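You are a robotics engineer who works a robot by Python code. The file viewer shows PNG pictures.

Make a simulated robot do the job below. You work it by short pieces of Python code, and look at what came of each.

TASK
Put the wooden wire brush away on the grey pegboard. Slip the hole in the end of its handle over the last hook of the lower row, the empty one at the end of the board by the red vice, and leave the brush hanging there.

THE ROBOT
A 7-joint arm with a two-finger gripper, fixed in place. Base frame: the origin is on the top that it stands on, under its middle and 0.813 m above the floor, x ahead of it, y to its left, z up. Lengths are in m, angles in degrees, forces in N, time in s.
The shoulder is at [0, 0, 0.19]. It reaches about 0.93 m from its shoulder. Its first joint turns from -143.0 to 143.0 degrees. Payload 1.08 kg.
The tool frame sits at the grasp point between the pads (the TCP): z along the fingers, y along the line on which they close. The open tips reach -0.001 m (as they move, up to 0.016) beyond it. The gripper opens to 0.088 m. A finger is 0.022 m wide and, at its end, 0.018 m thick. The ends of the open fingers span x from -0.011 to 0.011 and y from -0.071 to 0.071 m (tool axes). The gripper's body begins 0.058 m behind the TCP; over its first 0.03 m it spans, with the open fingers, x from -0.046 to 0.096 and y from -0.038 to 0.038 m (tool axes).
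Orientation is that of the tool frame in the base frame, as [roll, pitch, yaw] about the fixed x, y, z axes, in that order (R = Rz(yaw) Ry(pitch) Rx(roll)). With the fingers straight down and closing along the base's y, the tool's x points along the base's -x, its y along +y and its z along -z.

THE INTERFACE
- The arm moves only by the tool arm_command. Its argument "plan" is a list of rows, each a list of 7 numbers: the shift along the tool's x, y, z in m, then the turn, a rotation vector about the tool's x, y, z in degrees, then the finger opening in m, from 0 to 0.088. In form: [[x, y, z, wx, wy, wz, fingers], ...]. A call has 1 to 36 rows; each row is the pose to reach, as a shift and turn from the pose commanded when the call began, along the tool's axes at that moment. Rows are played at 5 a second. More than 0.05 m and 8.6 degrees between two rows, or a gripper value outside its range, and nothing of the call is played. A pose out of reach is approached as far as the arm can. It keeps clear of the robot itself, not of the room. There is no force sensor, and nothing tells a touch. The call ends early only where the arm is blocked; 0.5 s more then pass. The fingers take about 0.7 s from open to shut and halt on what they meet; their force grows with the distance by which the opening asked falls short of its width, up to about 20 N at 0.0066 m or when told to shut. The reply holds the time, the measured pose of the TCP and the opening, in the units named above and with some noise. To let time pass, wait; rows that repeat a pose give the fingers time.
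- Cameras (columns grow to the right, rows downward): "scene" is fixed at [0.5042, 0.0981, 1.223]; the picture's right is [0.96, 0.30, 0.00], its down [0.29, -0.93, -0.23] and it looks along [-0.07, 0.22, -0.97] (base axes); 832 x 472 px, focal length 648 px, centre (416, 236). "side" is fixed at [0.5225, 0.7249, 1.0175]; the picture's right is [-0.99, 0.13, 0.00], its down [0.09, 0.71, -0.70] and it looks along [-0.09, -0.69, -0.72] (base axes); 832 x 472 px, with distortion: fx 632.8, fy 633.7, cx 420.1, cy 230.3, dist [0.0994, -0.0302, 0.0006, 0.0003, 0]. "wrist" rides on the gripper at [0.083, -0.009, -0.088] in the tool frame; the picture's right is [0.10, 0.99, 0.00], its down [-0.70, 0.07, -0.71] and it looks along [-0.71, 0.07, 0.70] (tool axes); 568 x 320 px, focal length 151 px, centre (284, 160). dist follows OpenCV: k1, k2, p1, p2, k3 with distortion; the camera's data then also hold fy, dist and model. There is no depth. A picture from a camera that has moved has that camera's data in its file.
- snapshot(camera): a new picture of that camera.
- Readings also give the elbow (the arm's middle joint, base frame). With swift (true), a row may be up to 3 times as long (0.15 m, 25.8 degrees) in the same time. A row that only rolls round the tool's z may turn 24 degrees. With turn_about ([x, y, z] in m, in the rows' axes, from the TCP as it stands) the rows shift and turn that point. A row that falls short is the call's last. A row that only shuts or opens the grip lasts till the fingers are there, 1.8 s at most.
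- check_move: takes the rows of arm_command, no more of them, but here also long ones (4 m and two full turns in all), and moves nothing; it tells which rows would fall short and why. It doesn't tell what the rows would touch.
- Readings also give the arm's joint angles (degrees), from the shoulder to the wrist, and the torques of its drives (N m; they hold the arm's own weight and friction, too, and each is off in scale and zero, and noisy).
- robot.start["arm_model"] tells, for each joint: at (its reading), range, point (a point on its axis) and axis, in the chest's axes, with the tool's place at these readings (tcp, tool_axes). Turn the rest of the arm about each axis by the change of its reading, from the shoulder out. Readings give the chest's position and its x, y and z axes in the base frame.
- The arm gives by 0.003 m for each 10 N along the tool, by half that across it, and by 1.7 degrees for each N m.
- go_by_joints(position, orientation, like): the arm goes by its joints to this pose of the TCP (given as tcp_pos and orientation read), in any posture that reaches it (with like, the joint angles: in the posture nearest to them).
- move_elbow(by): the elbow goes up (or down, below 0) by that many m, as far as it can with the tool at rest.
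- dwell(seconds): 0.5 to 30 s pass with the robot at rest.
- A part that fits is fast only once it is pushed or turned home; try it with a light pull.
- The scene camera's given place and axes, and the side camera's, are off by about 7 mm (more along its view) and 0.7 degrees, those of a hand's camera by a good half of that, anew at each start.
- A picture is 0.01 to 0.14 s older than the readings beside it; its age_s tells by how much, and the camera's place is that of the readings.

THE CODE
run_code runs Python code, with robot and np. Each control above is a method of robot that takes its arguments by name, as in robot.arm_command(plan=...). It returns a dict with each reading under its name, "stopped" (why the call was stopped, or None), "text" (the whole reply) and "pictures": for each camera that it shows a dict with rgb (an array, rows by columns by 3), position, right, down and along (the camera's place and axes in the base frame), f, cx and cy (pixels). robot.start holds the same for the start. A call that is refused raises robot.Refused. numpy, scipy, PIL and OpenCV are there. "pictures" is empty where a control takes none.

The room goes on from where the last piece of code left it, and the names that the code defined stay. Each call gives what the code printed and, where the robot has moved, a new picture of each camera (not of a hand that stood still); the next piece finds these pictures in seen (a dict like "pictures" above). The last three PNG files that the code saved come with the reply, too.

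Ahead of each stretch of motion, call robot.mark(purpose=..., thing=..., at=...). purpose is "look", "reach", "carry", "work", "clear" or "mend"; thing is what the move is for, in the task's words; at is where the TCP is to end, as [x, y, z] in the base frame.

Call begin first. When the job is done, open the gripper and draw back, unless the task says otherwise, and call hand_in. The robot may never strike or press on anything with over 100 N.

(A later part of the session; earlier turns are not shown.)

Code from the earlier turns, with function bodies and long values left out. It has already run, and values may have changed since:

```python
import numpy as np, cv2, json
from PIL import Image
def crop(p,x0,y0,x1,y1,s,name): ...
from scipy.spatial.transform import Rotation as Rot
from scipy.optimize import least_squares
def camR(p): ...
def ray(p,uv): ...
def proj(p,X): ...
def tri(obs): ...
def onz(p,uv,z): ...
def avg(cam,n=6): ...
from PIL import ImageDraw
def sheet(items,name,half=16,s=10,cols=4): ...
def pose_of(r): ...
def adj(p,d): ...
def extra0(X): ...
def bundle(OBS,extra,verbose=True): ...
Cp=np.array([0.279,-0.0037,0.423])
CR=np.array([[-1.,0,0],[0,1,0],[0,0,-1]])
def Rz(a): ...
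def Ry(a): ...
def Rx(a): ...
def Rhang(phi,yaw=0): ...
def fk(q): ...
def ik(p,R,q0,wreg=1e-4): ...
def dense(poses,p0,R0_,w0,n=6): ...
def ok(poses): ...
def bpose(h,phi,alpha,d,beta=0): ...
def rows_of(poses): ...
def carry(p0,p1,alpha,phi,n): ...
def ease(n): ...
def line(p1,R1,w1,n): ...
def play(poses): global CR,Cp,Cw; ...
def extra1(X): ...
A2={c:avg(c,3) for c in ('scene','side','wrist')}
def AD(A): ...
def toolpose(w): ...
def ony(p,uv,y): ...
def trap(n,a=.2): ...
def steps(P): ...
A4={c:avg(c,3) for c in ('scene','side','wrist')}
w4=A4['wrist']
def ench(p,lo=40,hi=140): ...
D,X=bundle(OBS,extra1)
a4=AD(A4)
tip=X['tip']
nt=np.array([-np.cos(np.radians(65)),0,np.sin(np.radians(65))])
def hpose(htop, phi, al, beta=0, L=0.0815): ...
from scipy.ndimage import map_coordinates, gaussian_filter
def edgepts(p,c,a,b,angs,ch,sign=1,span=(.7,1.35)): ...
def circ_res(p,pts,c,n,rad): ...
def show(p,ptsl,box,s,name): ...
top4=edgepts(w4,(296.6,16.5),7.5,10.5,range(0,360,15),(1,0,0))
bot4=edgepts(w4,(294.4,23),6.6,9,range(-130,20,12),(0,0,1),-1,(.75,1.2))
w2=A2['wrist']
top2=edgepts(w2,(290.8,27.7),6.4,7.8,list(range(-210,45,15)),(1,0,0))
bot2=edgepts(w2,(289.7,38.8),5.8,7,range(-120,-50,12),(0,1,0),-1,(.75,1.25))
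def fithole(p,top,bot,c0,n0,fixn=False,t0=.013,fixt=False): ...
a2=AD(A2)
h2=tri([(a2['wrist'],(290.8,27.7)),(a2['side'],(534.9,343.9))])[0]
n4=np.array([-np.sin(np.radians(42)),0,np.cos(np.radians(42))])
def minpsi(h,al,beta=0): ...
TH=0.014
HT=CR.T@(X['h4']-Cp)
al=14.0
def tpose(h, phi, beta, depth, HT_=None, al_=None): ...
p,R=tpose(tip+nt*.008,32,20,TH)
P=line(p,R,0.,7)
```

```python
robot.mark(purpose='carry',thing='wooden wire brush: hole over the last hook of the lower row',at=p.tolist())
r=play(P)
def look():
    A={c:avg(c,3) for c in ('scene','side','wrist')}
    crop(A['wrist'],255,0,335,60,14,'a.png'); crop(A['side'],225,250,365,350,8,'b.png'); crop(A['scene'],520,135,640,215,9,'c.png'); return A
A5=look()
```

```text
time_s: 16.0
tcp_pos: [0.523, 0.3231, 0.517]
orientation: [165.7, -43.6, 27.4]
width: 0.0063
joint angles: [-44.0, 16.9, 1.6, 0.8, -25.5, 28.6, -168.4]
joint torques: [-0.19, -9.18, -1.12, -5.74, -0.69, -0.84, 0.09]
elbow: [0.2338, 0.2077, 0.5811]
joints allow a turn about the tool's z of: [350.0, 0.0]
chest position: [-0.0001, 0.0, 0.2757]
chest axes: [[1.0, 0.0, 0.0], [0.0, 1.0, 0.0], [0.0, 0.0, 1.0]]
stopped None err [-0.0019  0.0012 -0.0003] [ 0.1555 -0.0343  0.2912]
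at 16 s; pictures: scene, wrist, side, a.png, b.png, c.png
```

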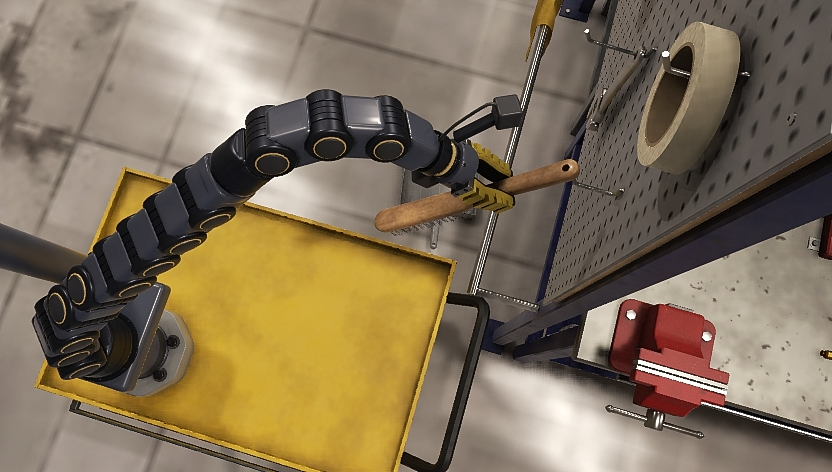

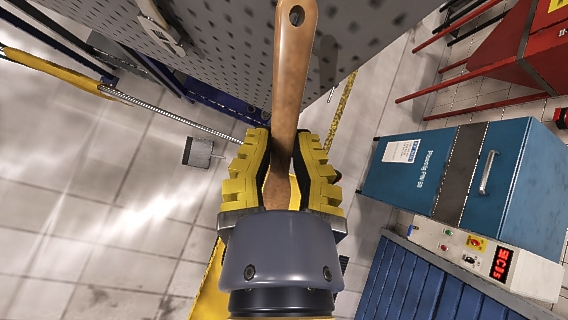

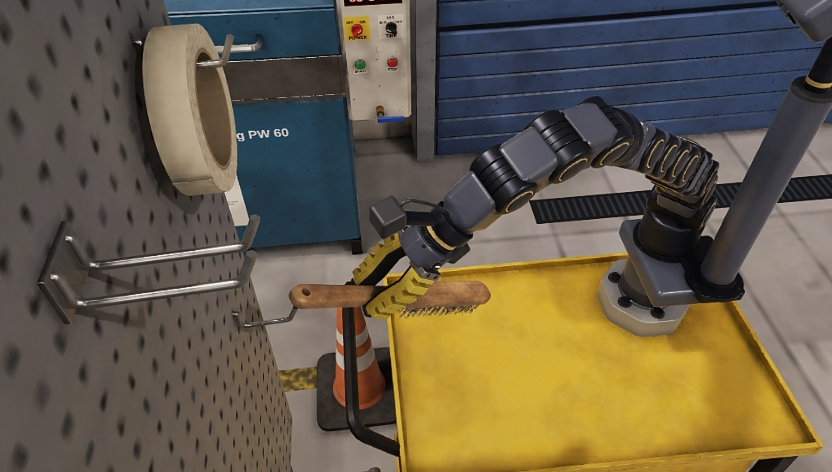

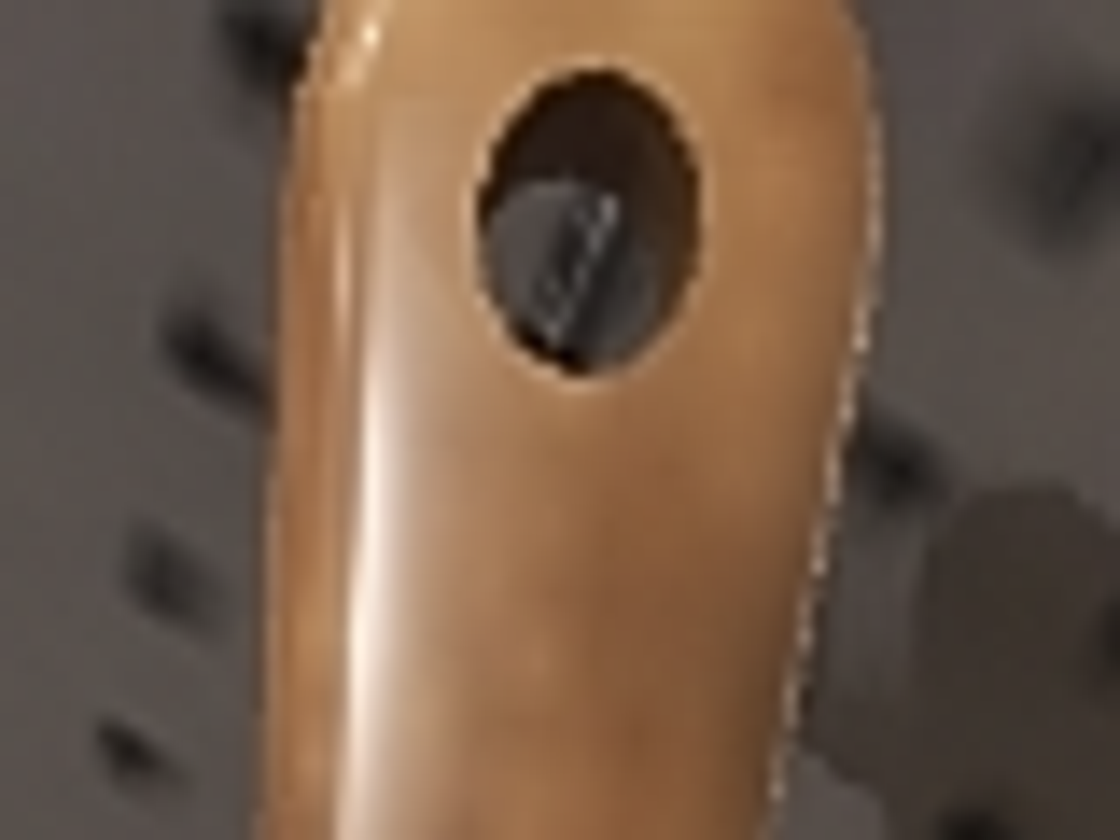

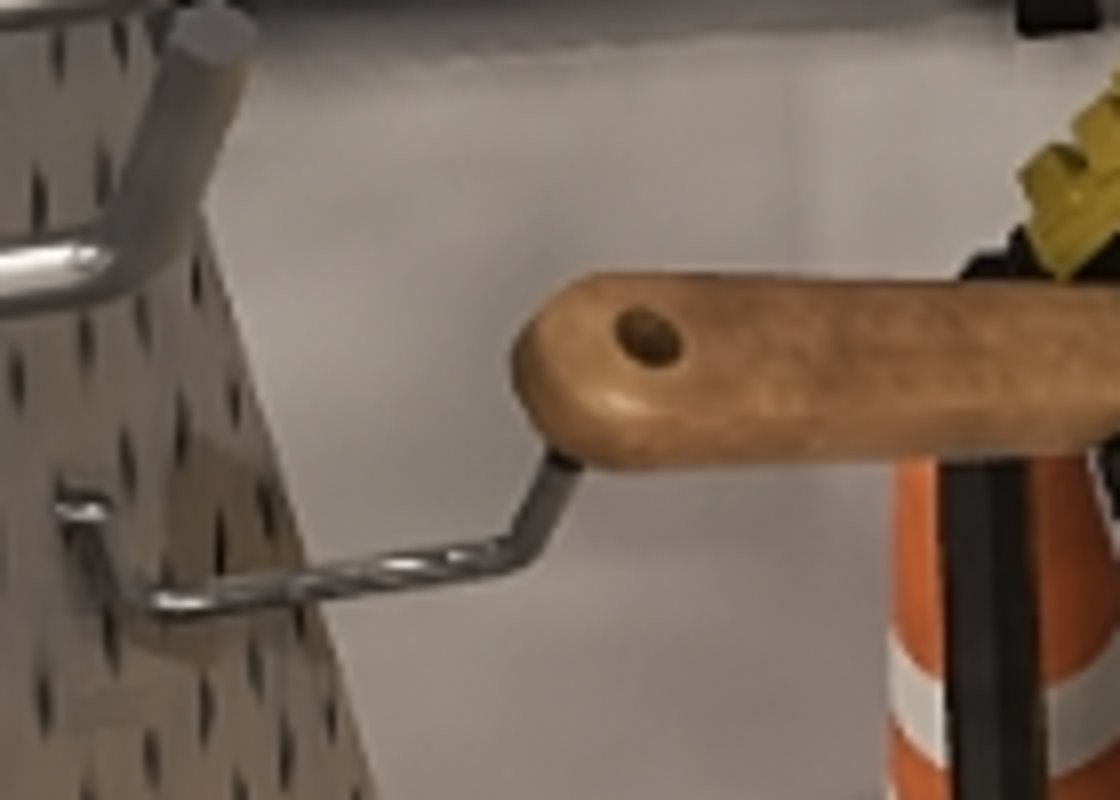

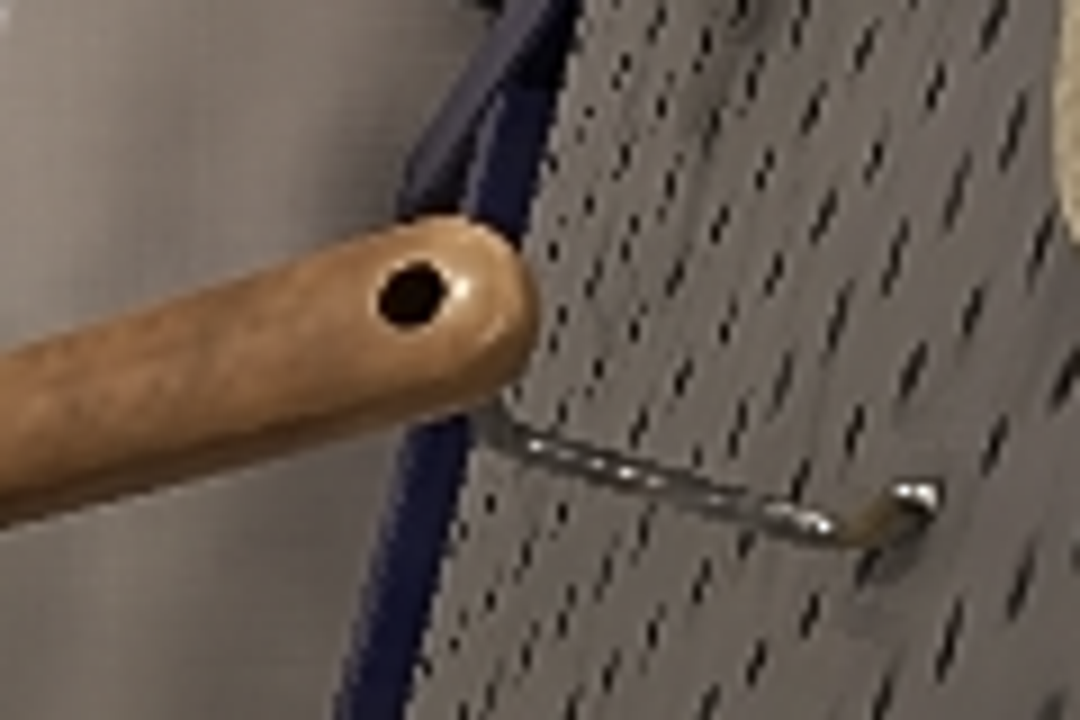

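```python
def ellc(p,c,a,b,ch=(1,0,0)):
    for i in range(2):
        pts=edgepts(p,c,a,b,range(0,360,15),ch,1,(.5,1.5)); c=cv2.fitEllipse(pts.astype(np.float32))[0]
    return c,pts
bend=X['bend']
def measure(A,csc,csd,cw,rw,cb,rb,angs,n0,top_angs=range(0,360,15)):
    a=AD(A)
    c1,_=ellc(A['scene'],csc,3.7,3.7); c2,_=ellc(A['side'],csd,3.8,3.5)
    top=edgepts(A['wrist'],cw,*rw,top_angs,(1,0,0)); c3=cv2.fitEllipse(top.astype(np.float32))[0]
    h,e=tri([(a['scene'],c1),(a['side'],c2)])
    print('px',np.round(c1,2),np.round(c2,2),np.round(c3,2),'h',h,e,'wrist pred',proj(a['wrist'],h))
    n=n0
    if cb is not None:
        bot=edgepts(A['wrist'],cb,*rb,angs,(0,0,1),-1,(.8,1.2))
        o,d_=ray(a['wrist'],c3); hw=o+d_*np.dot(h-o,d_)
        c,n,Dh,t,cost=fithole(a['wrist'],top,bot,hw,n0,False,TH,True); print('wrist fit',c,n,Dh,cost,'phi',np.degrees(np.arctan2(-n[0],n[2])))
        show(A['wrist'],[top,bot,proj(a['wrist'],[tip,bend,bend+[.01,0,-.001],bend+[.02,0,-.0018]])],(280,0,315,40),20,'a.png')
    return h,n
h5,n5=measure(A5,(565.8,167.6),(306.1,292.2),(297.1,16),(7.9,11),(295.3,22.2),(6.9,9.4),range(-150,30,12),np.array([-.55,0,.83]))
hb=h5-n5*TH; dd=hb-tip; print('bottom-tip',dd,'along',dd@nt,'lat',dd-nt*(dd@nt)); print('HT',CR.T@(h5-Cp),'n in tool',CR.T@n5)
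T5,R5=toolpose(A5['wrist']); print(T5-Cp,R5.T@(h5-T5))
sheet([('end',A5['scene'],(375,222)),('end',A5['side'],(489,294))],'b.png')
```

```text
px [565.91 167.89] [306.03 292.28] [297.09  15.88] h [0.5882 0.3503 0.5557] [0.0, 0.0] wrist pred [[295.0485  14.9999]]
wrist fit [0.588  0.3491 0.556 ] [-0.5511  0.0091  0.8292] 0.008525053201473811 86.40013712097291 phi 33.60728762646932
bottom-tip [-0.0045 -0.      0.0092] along 0.010210687570741768 lat [-0.0002 -0.     -0.0001]
HT [ 0.0766 -0.0014  0.0202] n in tool [ 0.2183 -0.0181 -0.9713]
[-0.0022 -0.0011 -0.001 ] [ 0.079  -0.0014  0.0213]
at 16 s; pictures: a.png, b.png
```

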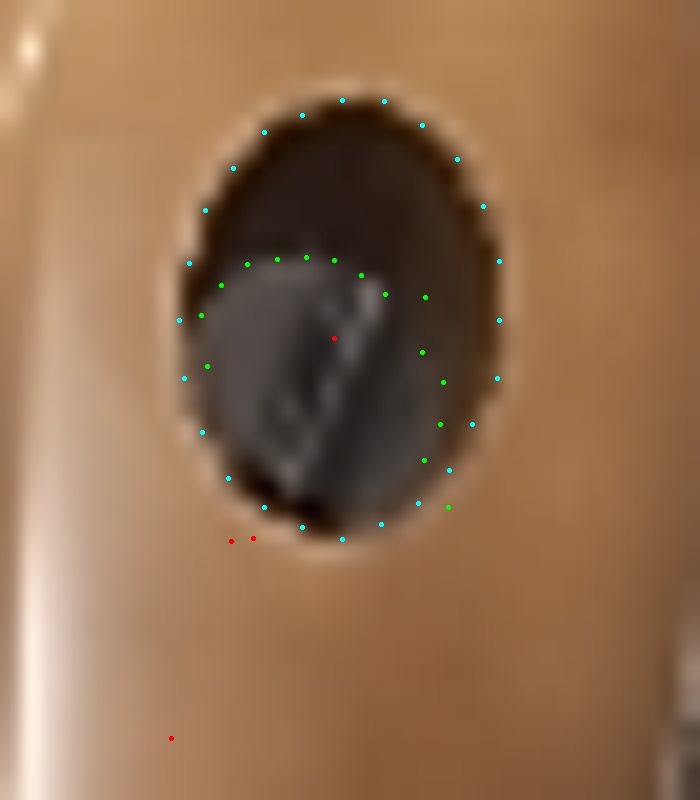

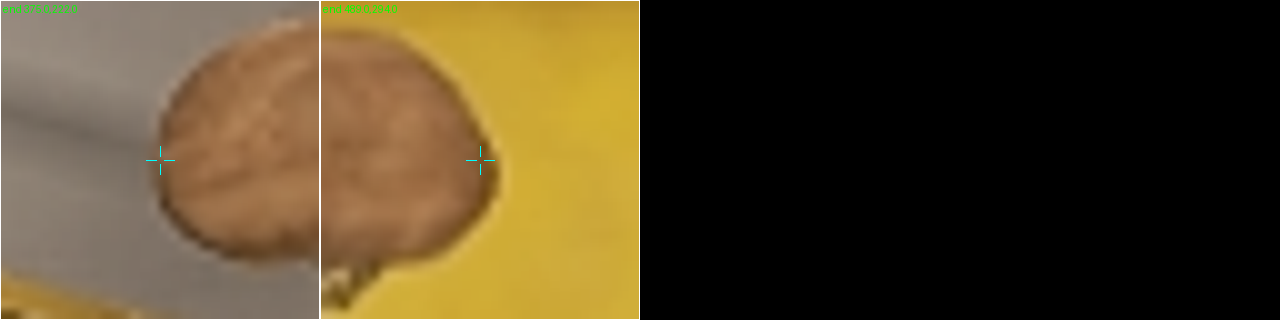

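```python
from scipy.optimize import minimize
nt=(tip-bend)/np.linalg.norm(tip-bend); nt[1]=0; ns=np.array([np.cos(np.radians(4.5)),0,-np.sin(np.radians(4.5))])
def wire(s): return bend+(-s*nt if s<0 else s*ns)
SW=np.linspace(-.0192,.04,400); WP=np.array([wire(s) for s in SW])
def clear(c,phi,w=.0042):
    n=np.array([-np.sin(np.radians(phi)),0,np.cos(np.radians(phi))]); u=np.array([n[2],0,-n[0]])
    a=(WP-c)@u; z=(WP-c)@n; dz=np.maximum(np.abs(z)-TH/2,0); da=.00425-np.abs(a)
    return np.where(da>0,np.hypot(da,dz),np.where(dz>0,dz,da)).min()-w/2
for sg in (-12,-10,-8,-6,-4,-2,0,2,4,6,8,10,12):
    best=max(((clear(wire(sg/1000)+o/1000*np.array([np.cos(np.radians(ph)),0,np.sin(np.radians(ph))]),ph),ph,o) for ph in np.arange(20,92,1.) for o in np.arange(-1,3,.1)))
    print(sg,round(best[0]*1000,2),best[1],round(best[2],2))
HT=CR.T@(h5-Cp); al=12.7
def slipped(dal):
    # hole's place in the tool after the brush has crept by dal degrees more
    return Ry(dal)@HT, al-dal
print(HT,slipped(1))
```

```text
-12 2.13 24.0 -0.0
-10 2.13 24.0 -0.0
-8 1.45 29.0 -0.0
-6 0.7 36.0 0.2
-4 0.19 42.0 0.7
-2 -0.06 49.0 1.3
0 -0.12 55.0 2.3
2 -0.07 61.0 1.4
4 0.21 67.0 0.7
6 0.67 74.0 0.3
8 1.46 80.0 -0.0
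10 2.09 86.0 -0.0
12 2.09 85.0 -0.0
[ 0.0766 -0.0014  0.0202] (array([ 0.077 , -0.0014,  0.0188]), 11.7)
at 16 s; pictures: none, as the robot has not moved
```

```python
P=[]; N=8
for i,s in enumerate(ease(N)):
    ins=-.0102+s*(.0102+.0182)              # how far the tip is past the hole's lower face
    HT_,al_=slipped(.75*.2*(i+1.5))
    phi=33.6-2.0*min(1,2*s); dep=TH-np.clip(ins,0,TH)/2
    h=tip-nt*(ins-(TH-dep))
    p,R=tpose(h,phi,20-1.0*s,dep,HT_,al_); P.append((p,R,0.))
print(Cp,[np.round(x[0],4) for x in P],steps(P)); t=ok(P); print(t)
if t.startswith('every'):
    robot.mark(purpose='carry',thing='wooden wire brush: hole over the last hook of the lower row',at=p.tolist())
    r=play(P); A6=look()
```

```text
[0.5249 0.3219 0.5173] [array([0.5258, 0.3219, 0.5165]), array([0.5268, 0.3221, 0.5142]), array([0.5283, 0.3223, 0.5108]), array([0.5303, 0.3225, 0.5068]), array([0.5327, 0.3228, 0.502 ]), array([0.5348, 0.323 , 0.4979]), array([0.536 , 0.3231, 0.495 ]), array([0.5364, 0.3232, 0.494 ])] (np.float64(0.005434119414532236), np.float64(0.9280170907091162), np.float64(0.9280136175273653))
every row is in reach
time_s: 18.1
tcp_pos: [0.5367, 0.323, 0.495]
orientation: [166.9, -41.0, 25.0]
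width: 0.0063
joint angles: [-37.0, 19.9, -1.7, -3.0, -21.5, 31.7, -168.6]
joint torques: [-0.14, -4.09, -0.07, -10.26, -0.44, -0.2, 0.05]
elbow: [0.2577, 0.216, 0.5539]
joints allow a turn about the tool's z of: [340.0, 0.0]
chest position: [-0.0001, 0.0, 0.2757]
chest axes: [[1.0, 0.0, 0.0], [0.0, 1.0, 0.0], [0.0, 0.0, 1.0]]
stopped None err [ 0.0003 -0.0002  0.001 ] [ 0.0125 -0.1384 -0.0017]
at 18 s; pictures: scene, wrist, side, a.png, b.png, c.png
```

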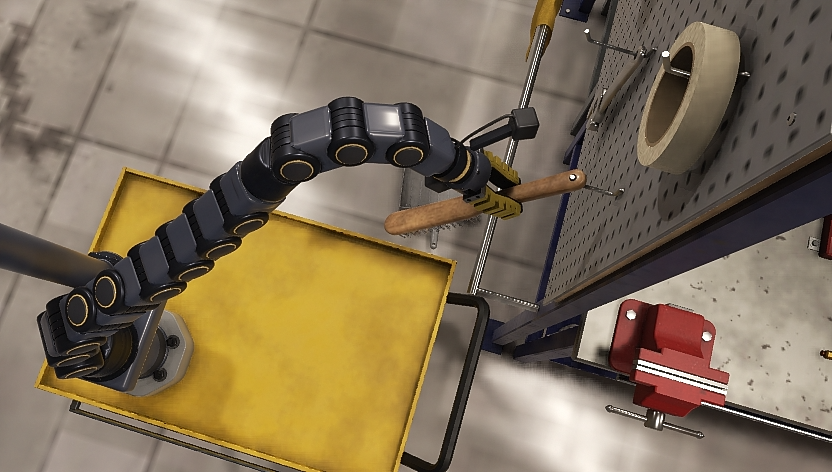

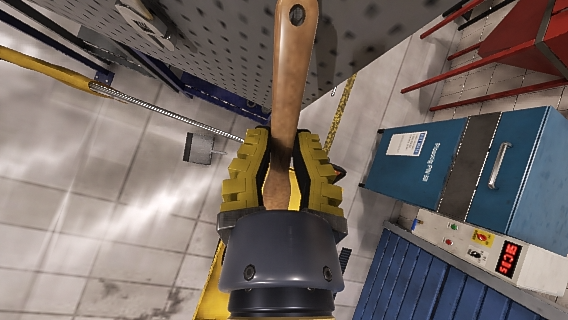

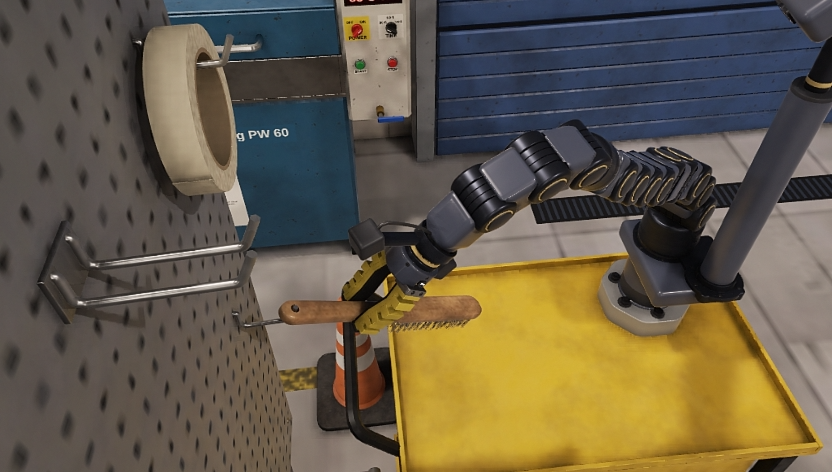

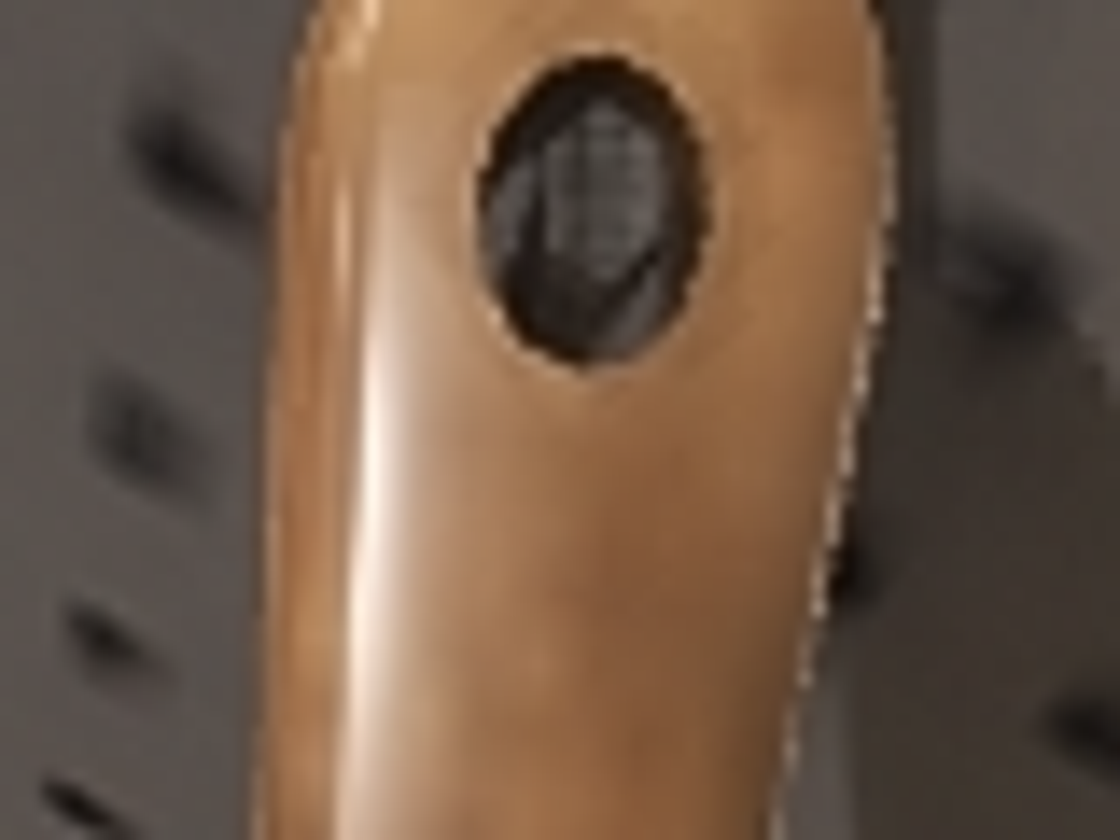

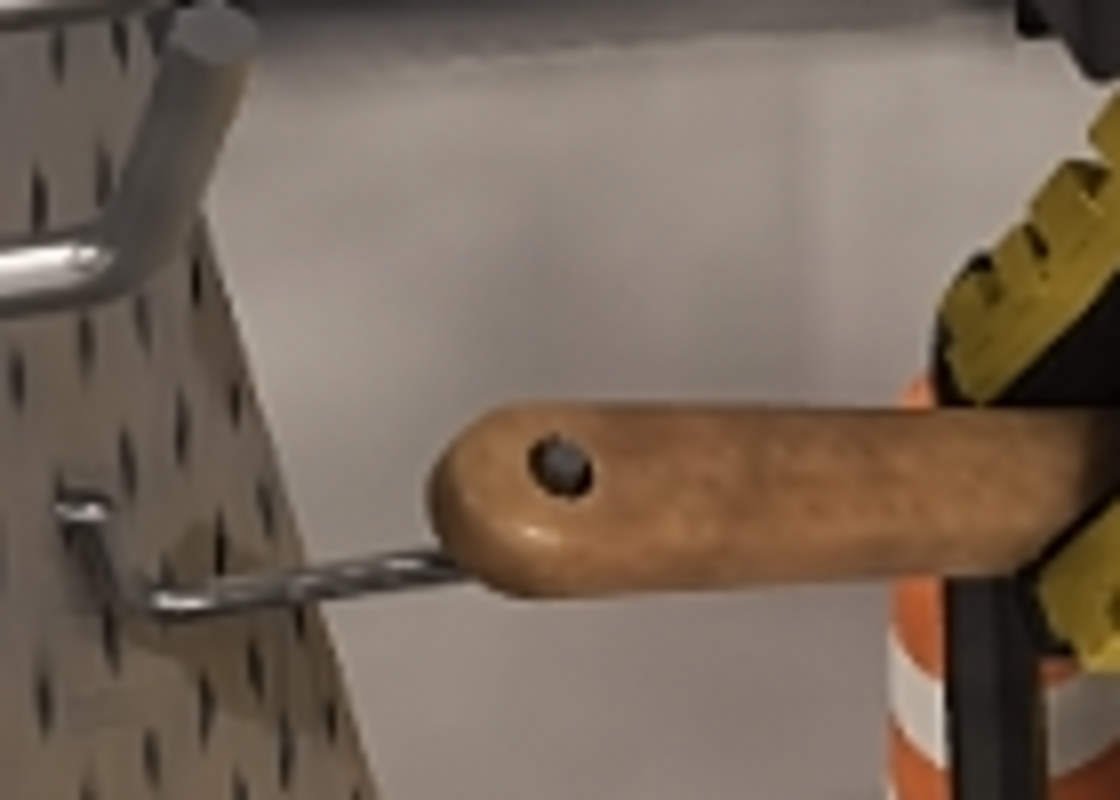

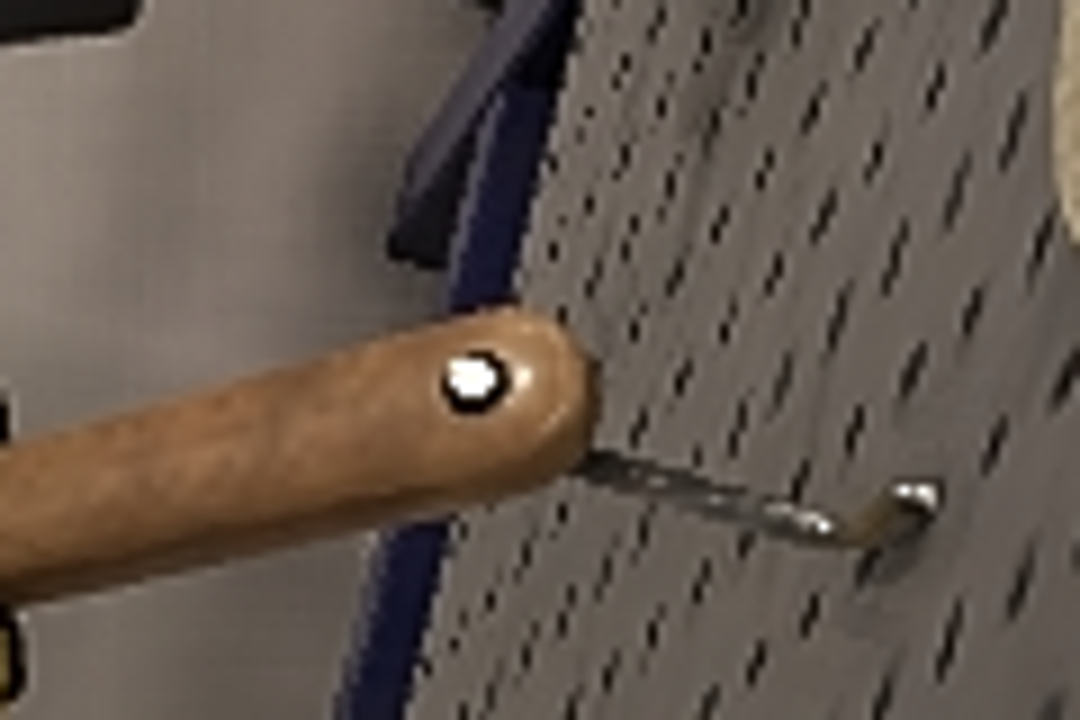

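```python
def hole_from_wrist(A,cw,rw,n0,angs=range(0,360,15),Dh=.00853):
    a=AD(A); top=edgepts(A['wrist'],cw,*rw,angs,(1,0,0),1,(.8,1.25))
    o,d_=ray(a['wrist'],cw)
    s=least_squares(lambda c:circ_res(a['wrist'],top,c,n0,Dh/2)/1e-4,o+d_*.11,x_scale=1e-3,loss='soft_l1')
    T,R=toolpose(A['wrist']); return s.x,R.T@(s.x-T),top
def nvec(phi): return np.array([-np.sin(np.radians(phi)),0,np.cos(np.radians(phi))])
print(hole_from_wrist(A4,(296.6,16.5),(7.5,10.5),nvec(42))[:2])
print(hole_from_wrist(A5,(297.1,16),(7.9,11),nvec(33.6))[:2])
print(hole_from_wrist(A6,(297.4,15),(8.2,11.1),nvec(32))[:2])
a6=AD(A6)
c1=(520+475.5/9,135+383/9); c2=(225+561/8,250+466/8)
h6,e=tri([(a6['scene'],c1),(a6['side'],c2)]); print(h6,e,'h-tip',h6-tip,(h6-tip)@nt,'HT',CR.T@(h6-Cp))
sheet([('h',A6['scene'],c1),('h',A6['side'],c2),('end',A6['scene'],(385,224)),('end',A6['side'],(480,309))],'a.png')
def endc(A,c1,c2):
    a=AD(A); return tri([(a['scene'],c1),(a['side'],c2)])
```

```text
(array([0.5523, 0.3095, 0.5719]), array([ 0.0783, -0.0003,  0.0231]))
(array([0.5876, 0.3491, 0.5564]), array([ 0.0787, -0.0003,  0.0203]))
(array([0.6013, 0.3512, 0.5326]), array([ 0.079 , -0.0004,  0.018 ]))
[0.6013 0.3502 0.5332] [0.0, 0.0] h-tip [ 0.0008 -0.0001 -0.0017] -0.0018884369521200838 HT [ 0.0787 -0.0009  0.0166]
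at 18 s; pictures: a.png
```

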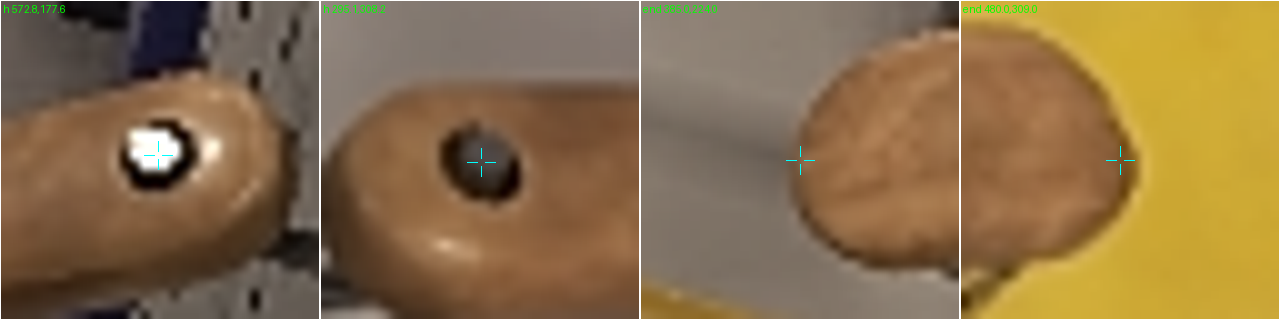

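```python
HT=CR.T@(h6-Cp); al=10.7
def bendpose(sg,phi,beta,dal=0):
    o=max(0,1.9*(1-abs(sg)/6.5))/1000
    c=wire(sg/1000)+o*np.array([np.cos(np.radians(phi)),0,np.sin(np.radians(phi))])
    HT_,al_=slipped(dal); p,R=tpose(c,phi,beta,TH/2,HT_,al_); return p,R,0.
print(bendpose(-10.3,32.2,19)[0]-Cp, Rot.from_matrix(bendpose(-10.3,32.2,19)[1]@CR.T).as_rotvec(degrees=True))
full=[bendpose(sg,ph,be,da) for sg,ph,be,da in ((-6,35,17,.5),(-2.5,45,14,1.5),(.5,53,10,2.5),(3,62,6,3.5),(7,74,2,4.5),(12,85,0,5),(22,88,0,5))]
full.append((full[-1][0]-full[-1][1][:,2]*.1,full[-1][1],.05))
print(ok(full)); 
for f_ in full: print(f_[0])
```

```text
[-0.0011 -0.0001 -0.0003] [-0.2004  0.0855 -0.1247]
every row is in reach
[0.5381 0.3257 0.486 ]
[0.5469 0.3298 0.4715]
[0.5553 0.3353 0.4608]
[0.5665 0.3408 0.4515]
[0.5847 0.3464 0.4419]
[0.6045 0.3492 0.437 ]
[0.6187 0.3492 0.4355]
[0.5189 0.3492 0.4291]
at 18 s; pictures: scene, wrist, side
```

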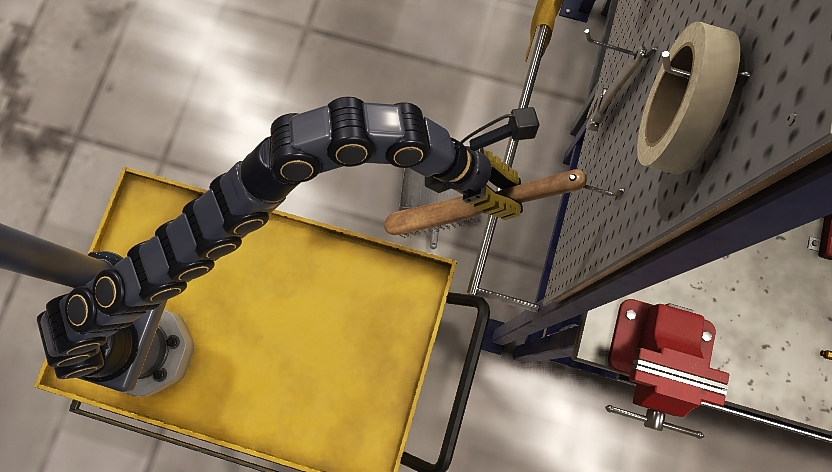

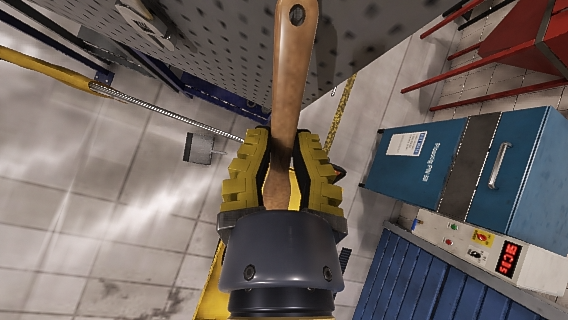

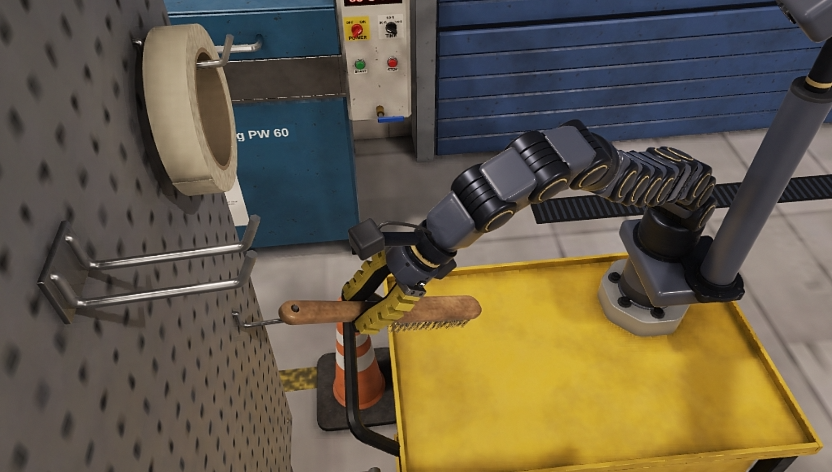

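```python
def keyed(keys,ts,n):
    K=np.array(keys,float); return [bendpose(*[np.interp(s,ts,K[:,j]) for j in range(4)]) for s in ease(n)]
P=keyed([(-10.3,32.2,19,0),(-6,34.5,17,.6),(-1.8,46,14,1.6)],[0,.35,1],8)
print(steps(P))
robot.mark(purpose='carry',thing='wooden wire brush: hole round the bend of the hook',at=P[-1][0].tolist())
r=play(P); A7=look()
print('planned hole top',Cp+CR@slipped(1.6)[0])
```

```text
(np.float64(0.0058939604280366), np.float64(3.2264363185582305), np.float64(3.2263392155487285))
time_s: 20.0
tcp_pos: [0.5489, 0.3297, 0.4711]
orientation: [163.0, -53.0, 23.7]
width: 0.0062
joint angles: [-33.8, 14.9, -5.1, 8.4, -29.9, 19.9, -145.7]
joint torques: [-0.48, -6.21, 0.11, 2.94, -0.03, 2.99, 0.05]
elbow: [0.2296, 0.2054, 0.5764]
joints allow a turn about the tool's z of: [310.0, -20.0]
chest position: [-0.0001, 0.0, 0.2757]
chest axes: [[1.0, 0.0, 0.0], [0.0, 1.0, 0.0], [0.0, 0.0, 1.0]]
stopped None err [ 0.0008 -0.0001  0.0011] [-0.113  -0.0058  0.1503]
planned hole top [0.6034 0.3501 0.5248]
at 20 s; pictures: scene, wrist, side, a.png, b.png, c.png
```

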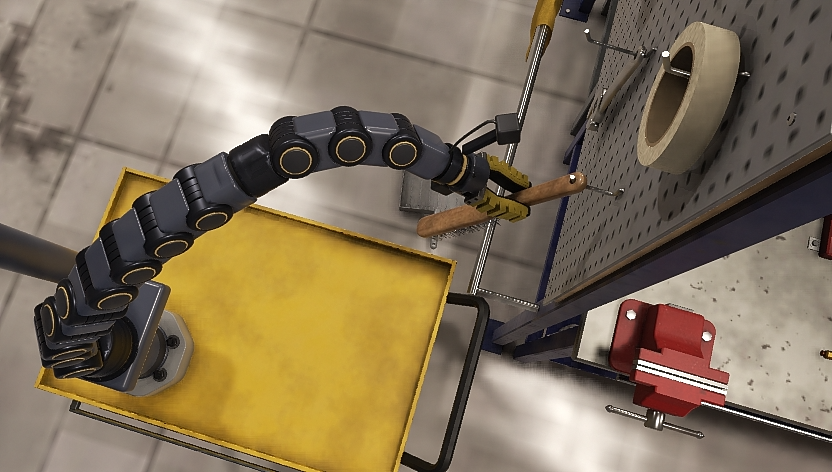

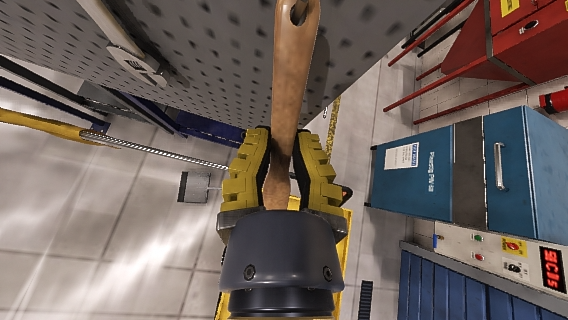

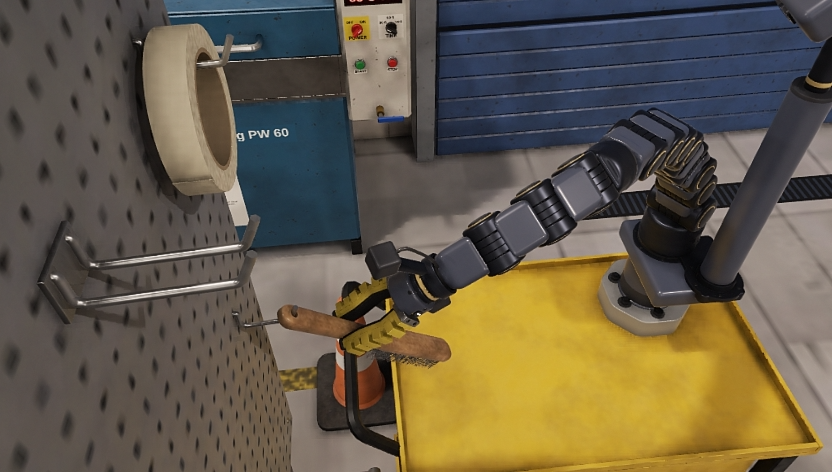

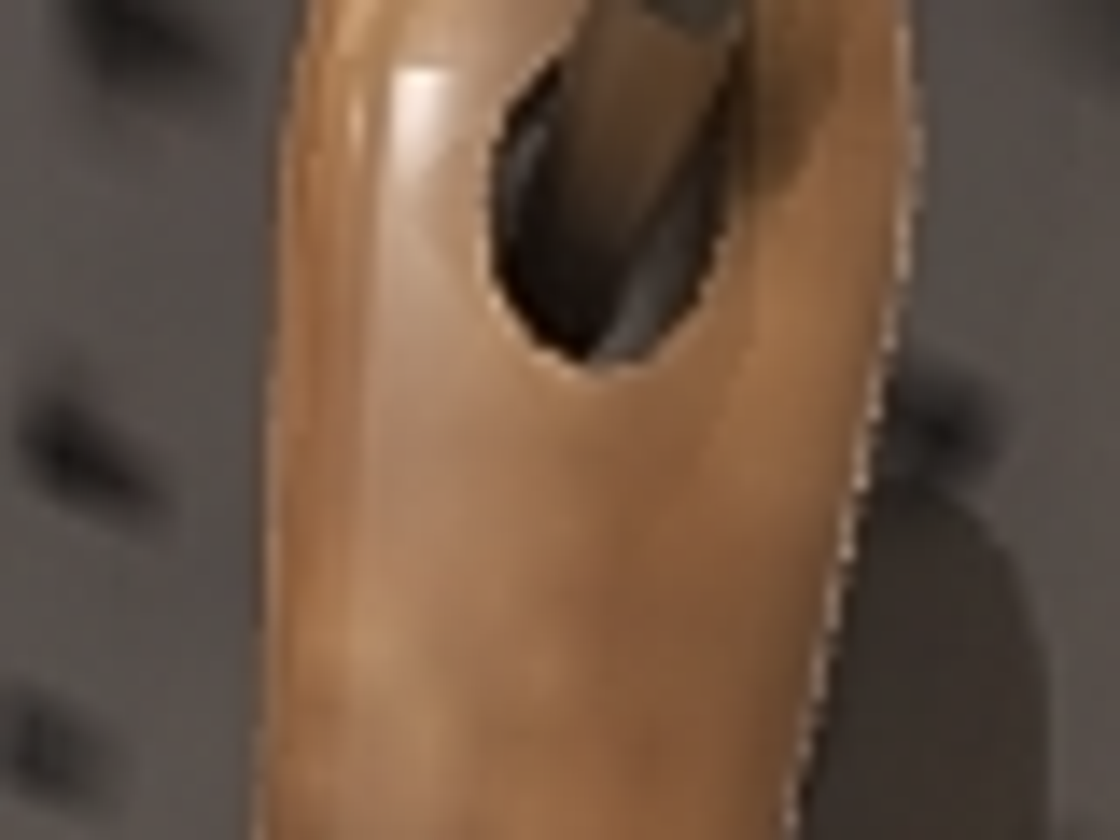

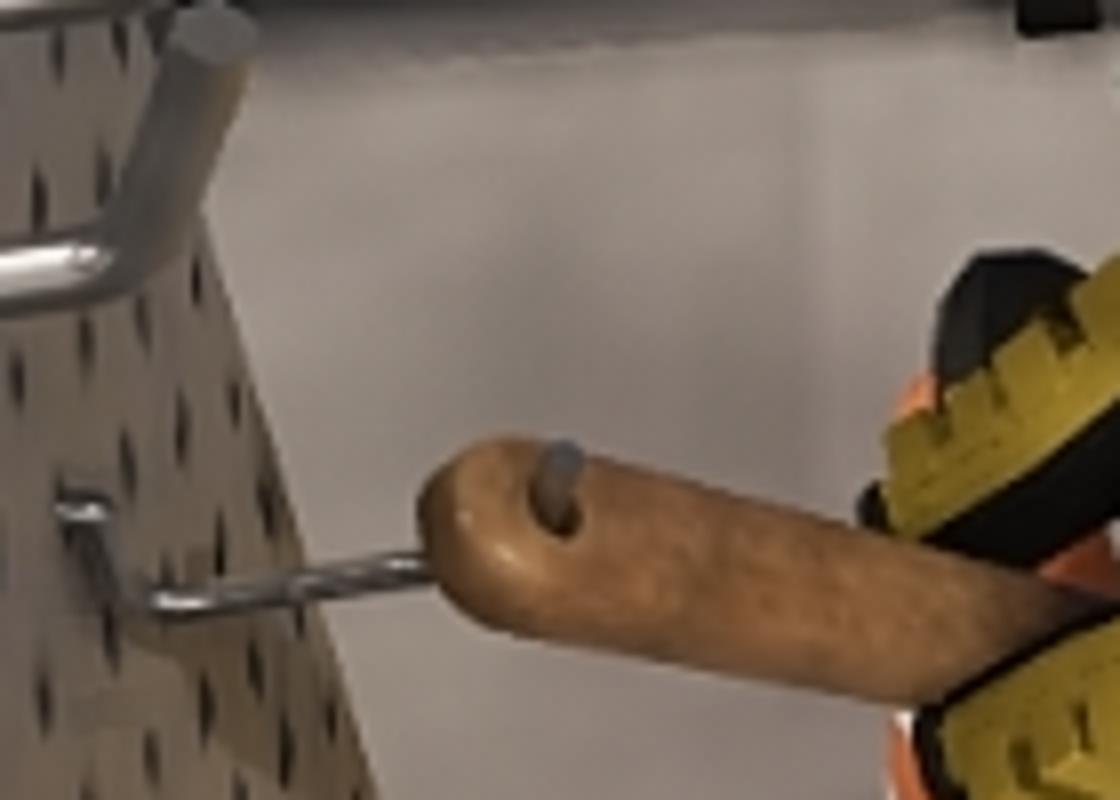

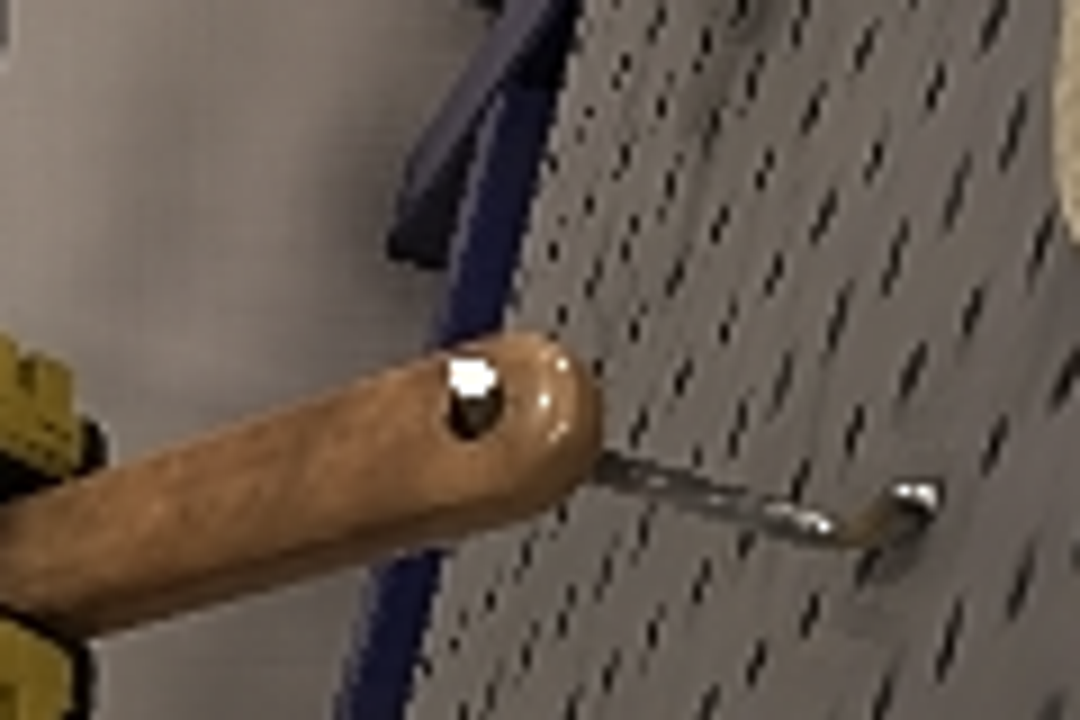

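```python
def state(A,c1,c2,cw,rw,phi,angs=range(-20,215,15)):
    a=AD(A); h,e=tri([(a['scene'],c1),(a['side'],c2)])
    hw,ht,top=hole_from_wrist(A,cw,rw,nvec(phi),angs)
    al_=14+np.degrees(np.arctan2(ht[2],ht[0])-np.arctan2(.0231,.0783))
    T,R=toolpose(A['wrist'])
    n=-(R@Ry(-al_))[:,2]; ph=np.degrees(np.arctan2(-n[0],n[2])); c=h-n*TH/2
    print('top',h,e,'wrist',hw,'in tool',ht,'alpha',round(al_,1),'phi',round(ph,1),'n',n)
    print('centre-bend mm',(c-bend)*1000,'along n',-(c-bend)@n*1000,'along u',(c-bend)@np.array([n[2],0,-n[0]])*1000,'clear',clear(c,ph)*1000)
    print('HT(cmd)',CR.T@(h-Cp),'T-Cp in tool',CR.T@(T-Cp))
    ang=np.linspace(0,2*np.pi,24); u=np.array([n[2],0,-n[0]]); ring=h+.00426*(np.outer(np.cos(ang),u)+np.outer(np.sin(ang),[0,1,0]))
    show(A['side'],[proj(a['side'],ring)],(275,295,315,330),20,'b.png'); show(A['scene'],[proj(a['scene'],ring)],(555,162,595,197),20,'c.png')
    show(A['wrist'],[top],(280,0,320,35),20,'a.png')
    return h,al_,ph
h7,al7,ph7=state(A7,(572.9,180),(294.25,313.1),(298.6,14.8),(8.5,11.7),46)
```

```text
top [0.6031 0.3501 0.5258] [0.0, 0.0] wrist [0.6037 0.3489 0.5261] in tool [ 0.0793 -0.0002  0.0141] alpha 7.6 phi 47.6 n [-0.739  -0.0059  0.6737]
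centre-bend mm [0.0976 0.1158 3.7648] along n -2.4634475384028867 along u 2.847908523811696 clear -0.6736445580730562
HT(cmd) [ 0.0798 -0.0008  0.0136] T-Cp in tool [0.0007 0.0008 0.0001]
at 20 s; pictures: b.png, c.png, a.png
```

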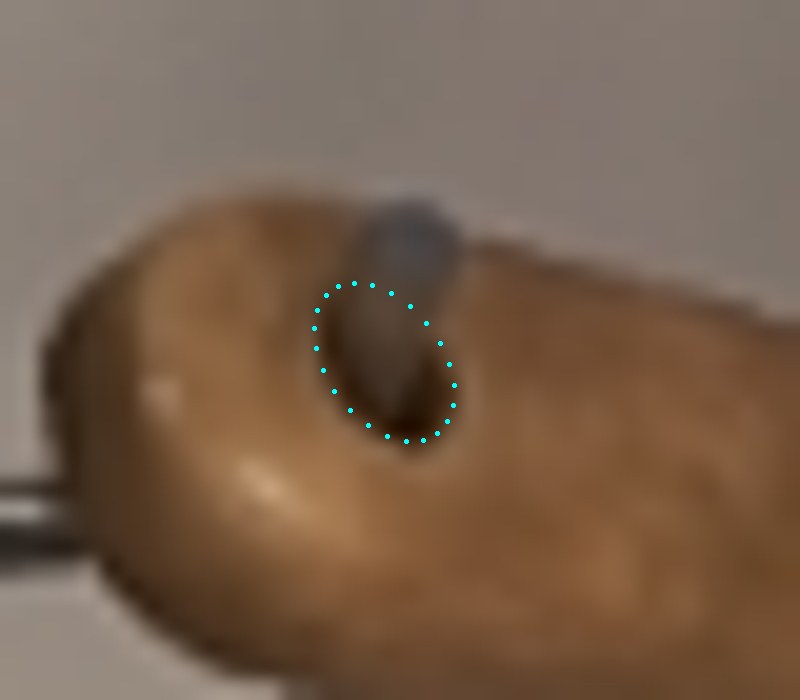

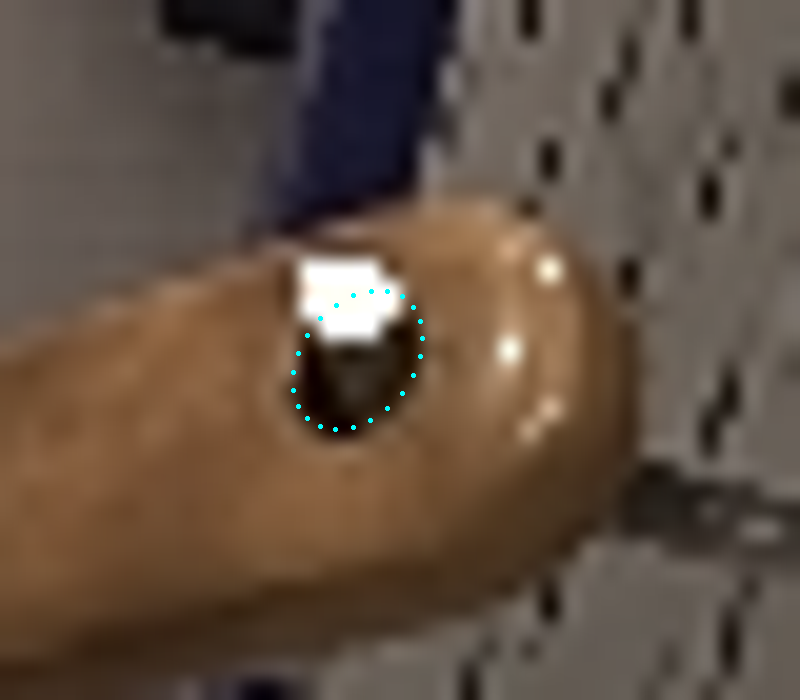

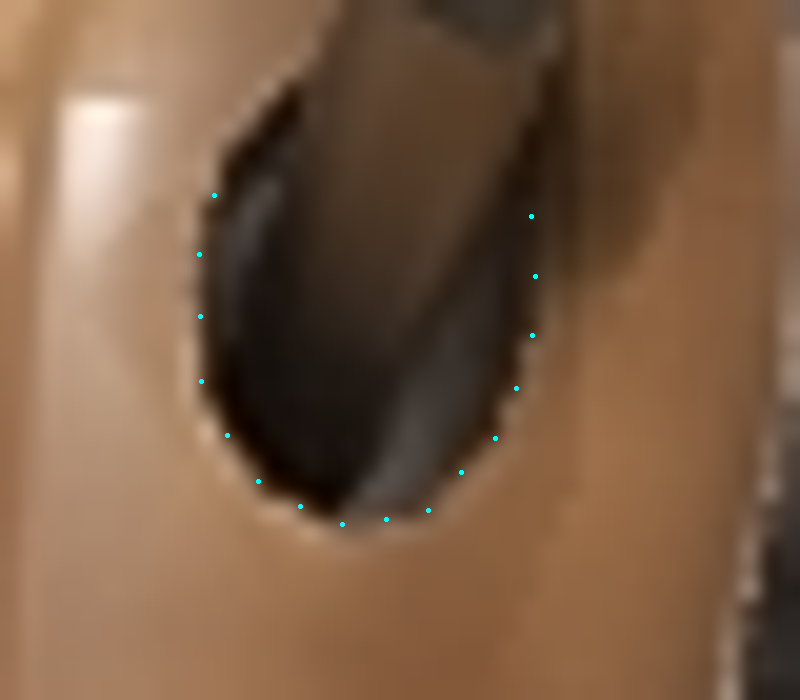

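```python
def seat(phi,w=.0048):
    t1=np.radians(np.clip(phi-23.8,0,61.7)); t2=np.radians(np.clip(85.5-phi,0,61.7)); H=TH/2
    b=(H*np.tan(t2)+w/2/np.cos(t2)-H*np.tan(t1)-w/2/np.cos(t1))/(np.tan(t1)+np.tan(t2))
    a=(H+b)*np.tan(t1)+w/2/np.cos(t1)-.00426
    return -b,a
print([(ph,np.round(np.array(seat(ph))*1000,2)) for ph in (47.6,52,55,58,62,66,70,75,80,85)])
HT=np.array([0.0789,-0.0008,0.0137]); al=7.6
def seatpose(phi,beta,dal,lead,up=.0004):
    s_,a_=seat(phi); n=nvec(phi); u=np.array([n[2],0,-n[0]])
    c=bend-n*(s_+lead)+u*(a_+up); HT_,al_=slipped(dal); p,R=tpose(c,phi,beta,TH/2,HT_,al_); return p,R,0.
print(seatpose(47.6,14,0,0)[0]-Cp)
P=[seatpose(47.6+9.4*s,14-5*s,1.0*s,.0015*min(1,3*s)) for s in ease(6)]
print(steps(P),[np.round(x[0]-Cp,4) for x in P])
robot.mark(purpose='carry',thing='wooden wire brush: hole round the bend of the hook',at=P[-1][0].tolist())
r=play(P); A8=look()
print('planned hole top',Cp+CR@slipped(1.)[0])
```

```text
[(47.6, array([-2.28,  2.46])), (52, array([-0.86,  2.68])), (55, array([0.11, 2.72])), (58, array([1.09, 2.66])), (62, array([2.38, 2.43])), (66, array([3.62, 2.05])), (70, array([4.8, 1.5])), (75, array([6.16, 0.62])), (80, array([ 7.35, -0.47])), (85, array([ 8.35, -1.73]))]
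[0.0006 0.0002 0.0006]
(np.float64(0.0045985927898830005), np.float64(2.4491826213698493), np.float64(2.449176918784819)) [array([ 0.0014,  0.0006, -0.0004]), array([ 0.0038,  0.0018, -0.0032]), array([ 0.0066,  0.0035, -0.0064]), array([ 0.0093,  0.0053, -0.0092]), array([ 0.0114,  0.0065, -0.0112]), array([ 0.0122,  0.007 , -0.012 ])]
time_s: 21.6
tcp_pos: [0.5599, 0.3361, 0.4585]
orientation: [163.6, -62.4, 19.4]
width: 0.0062
joint angles: [-27.6, 14.7, -10.6, 10.4, -37.2, 16.6, -126.6]
joint torques: [-0.43, -4.69, 1.16, 4.49, -0.14, 1.93, 0.1]
elbow: [0.2225, 0.2142, 0.5583]
joints allow a turn about the tool's z of: [330.0, -40.0]
chest position: [-0.0001, 0.0, 0.2757]
chest axes: [[1.0, 0.0, 0.0], [0.0, 1.0, 0.0], [0.0, 0.0, 1.0]]
stopped None err [-0.0004 -0.0007  0.0005] [ 0.03   -0.0875 -0.1368]
planned hole top [0.6059 0.3501 0.5225]
at 22 s; pictures: scene, wrist, side, a.png, b.png, c.png
```

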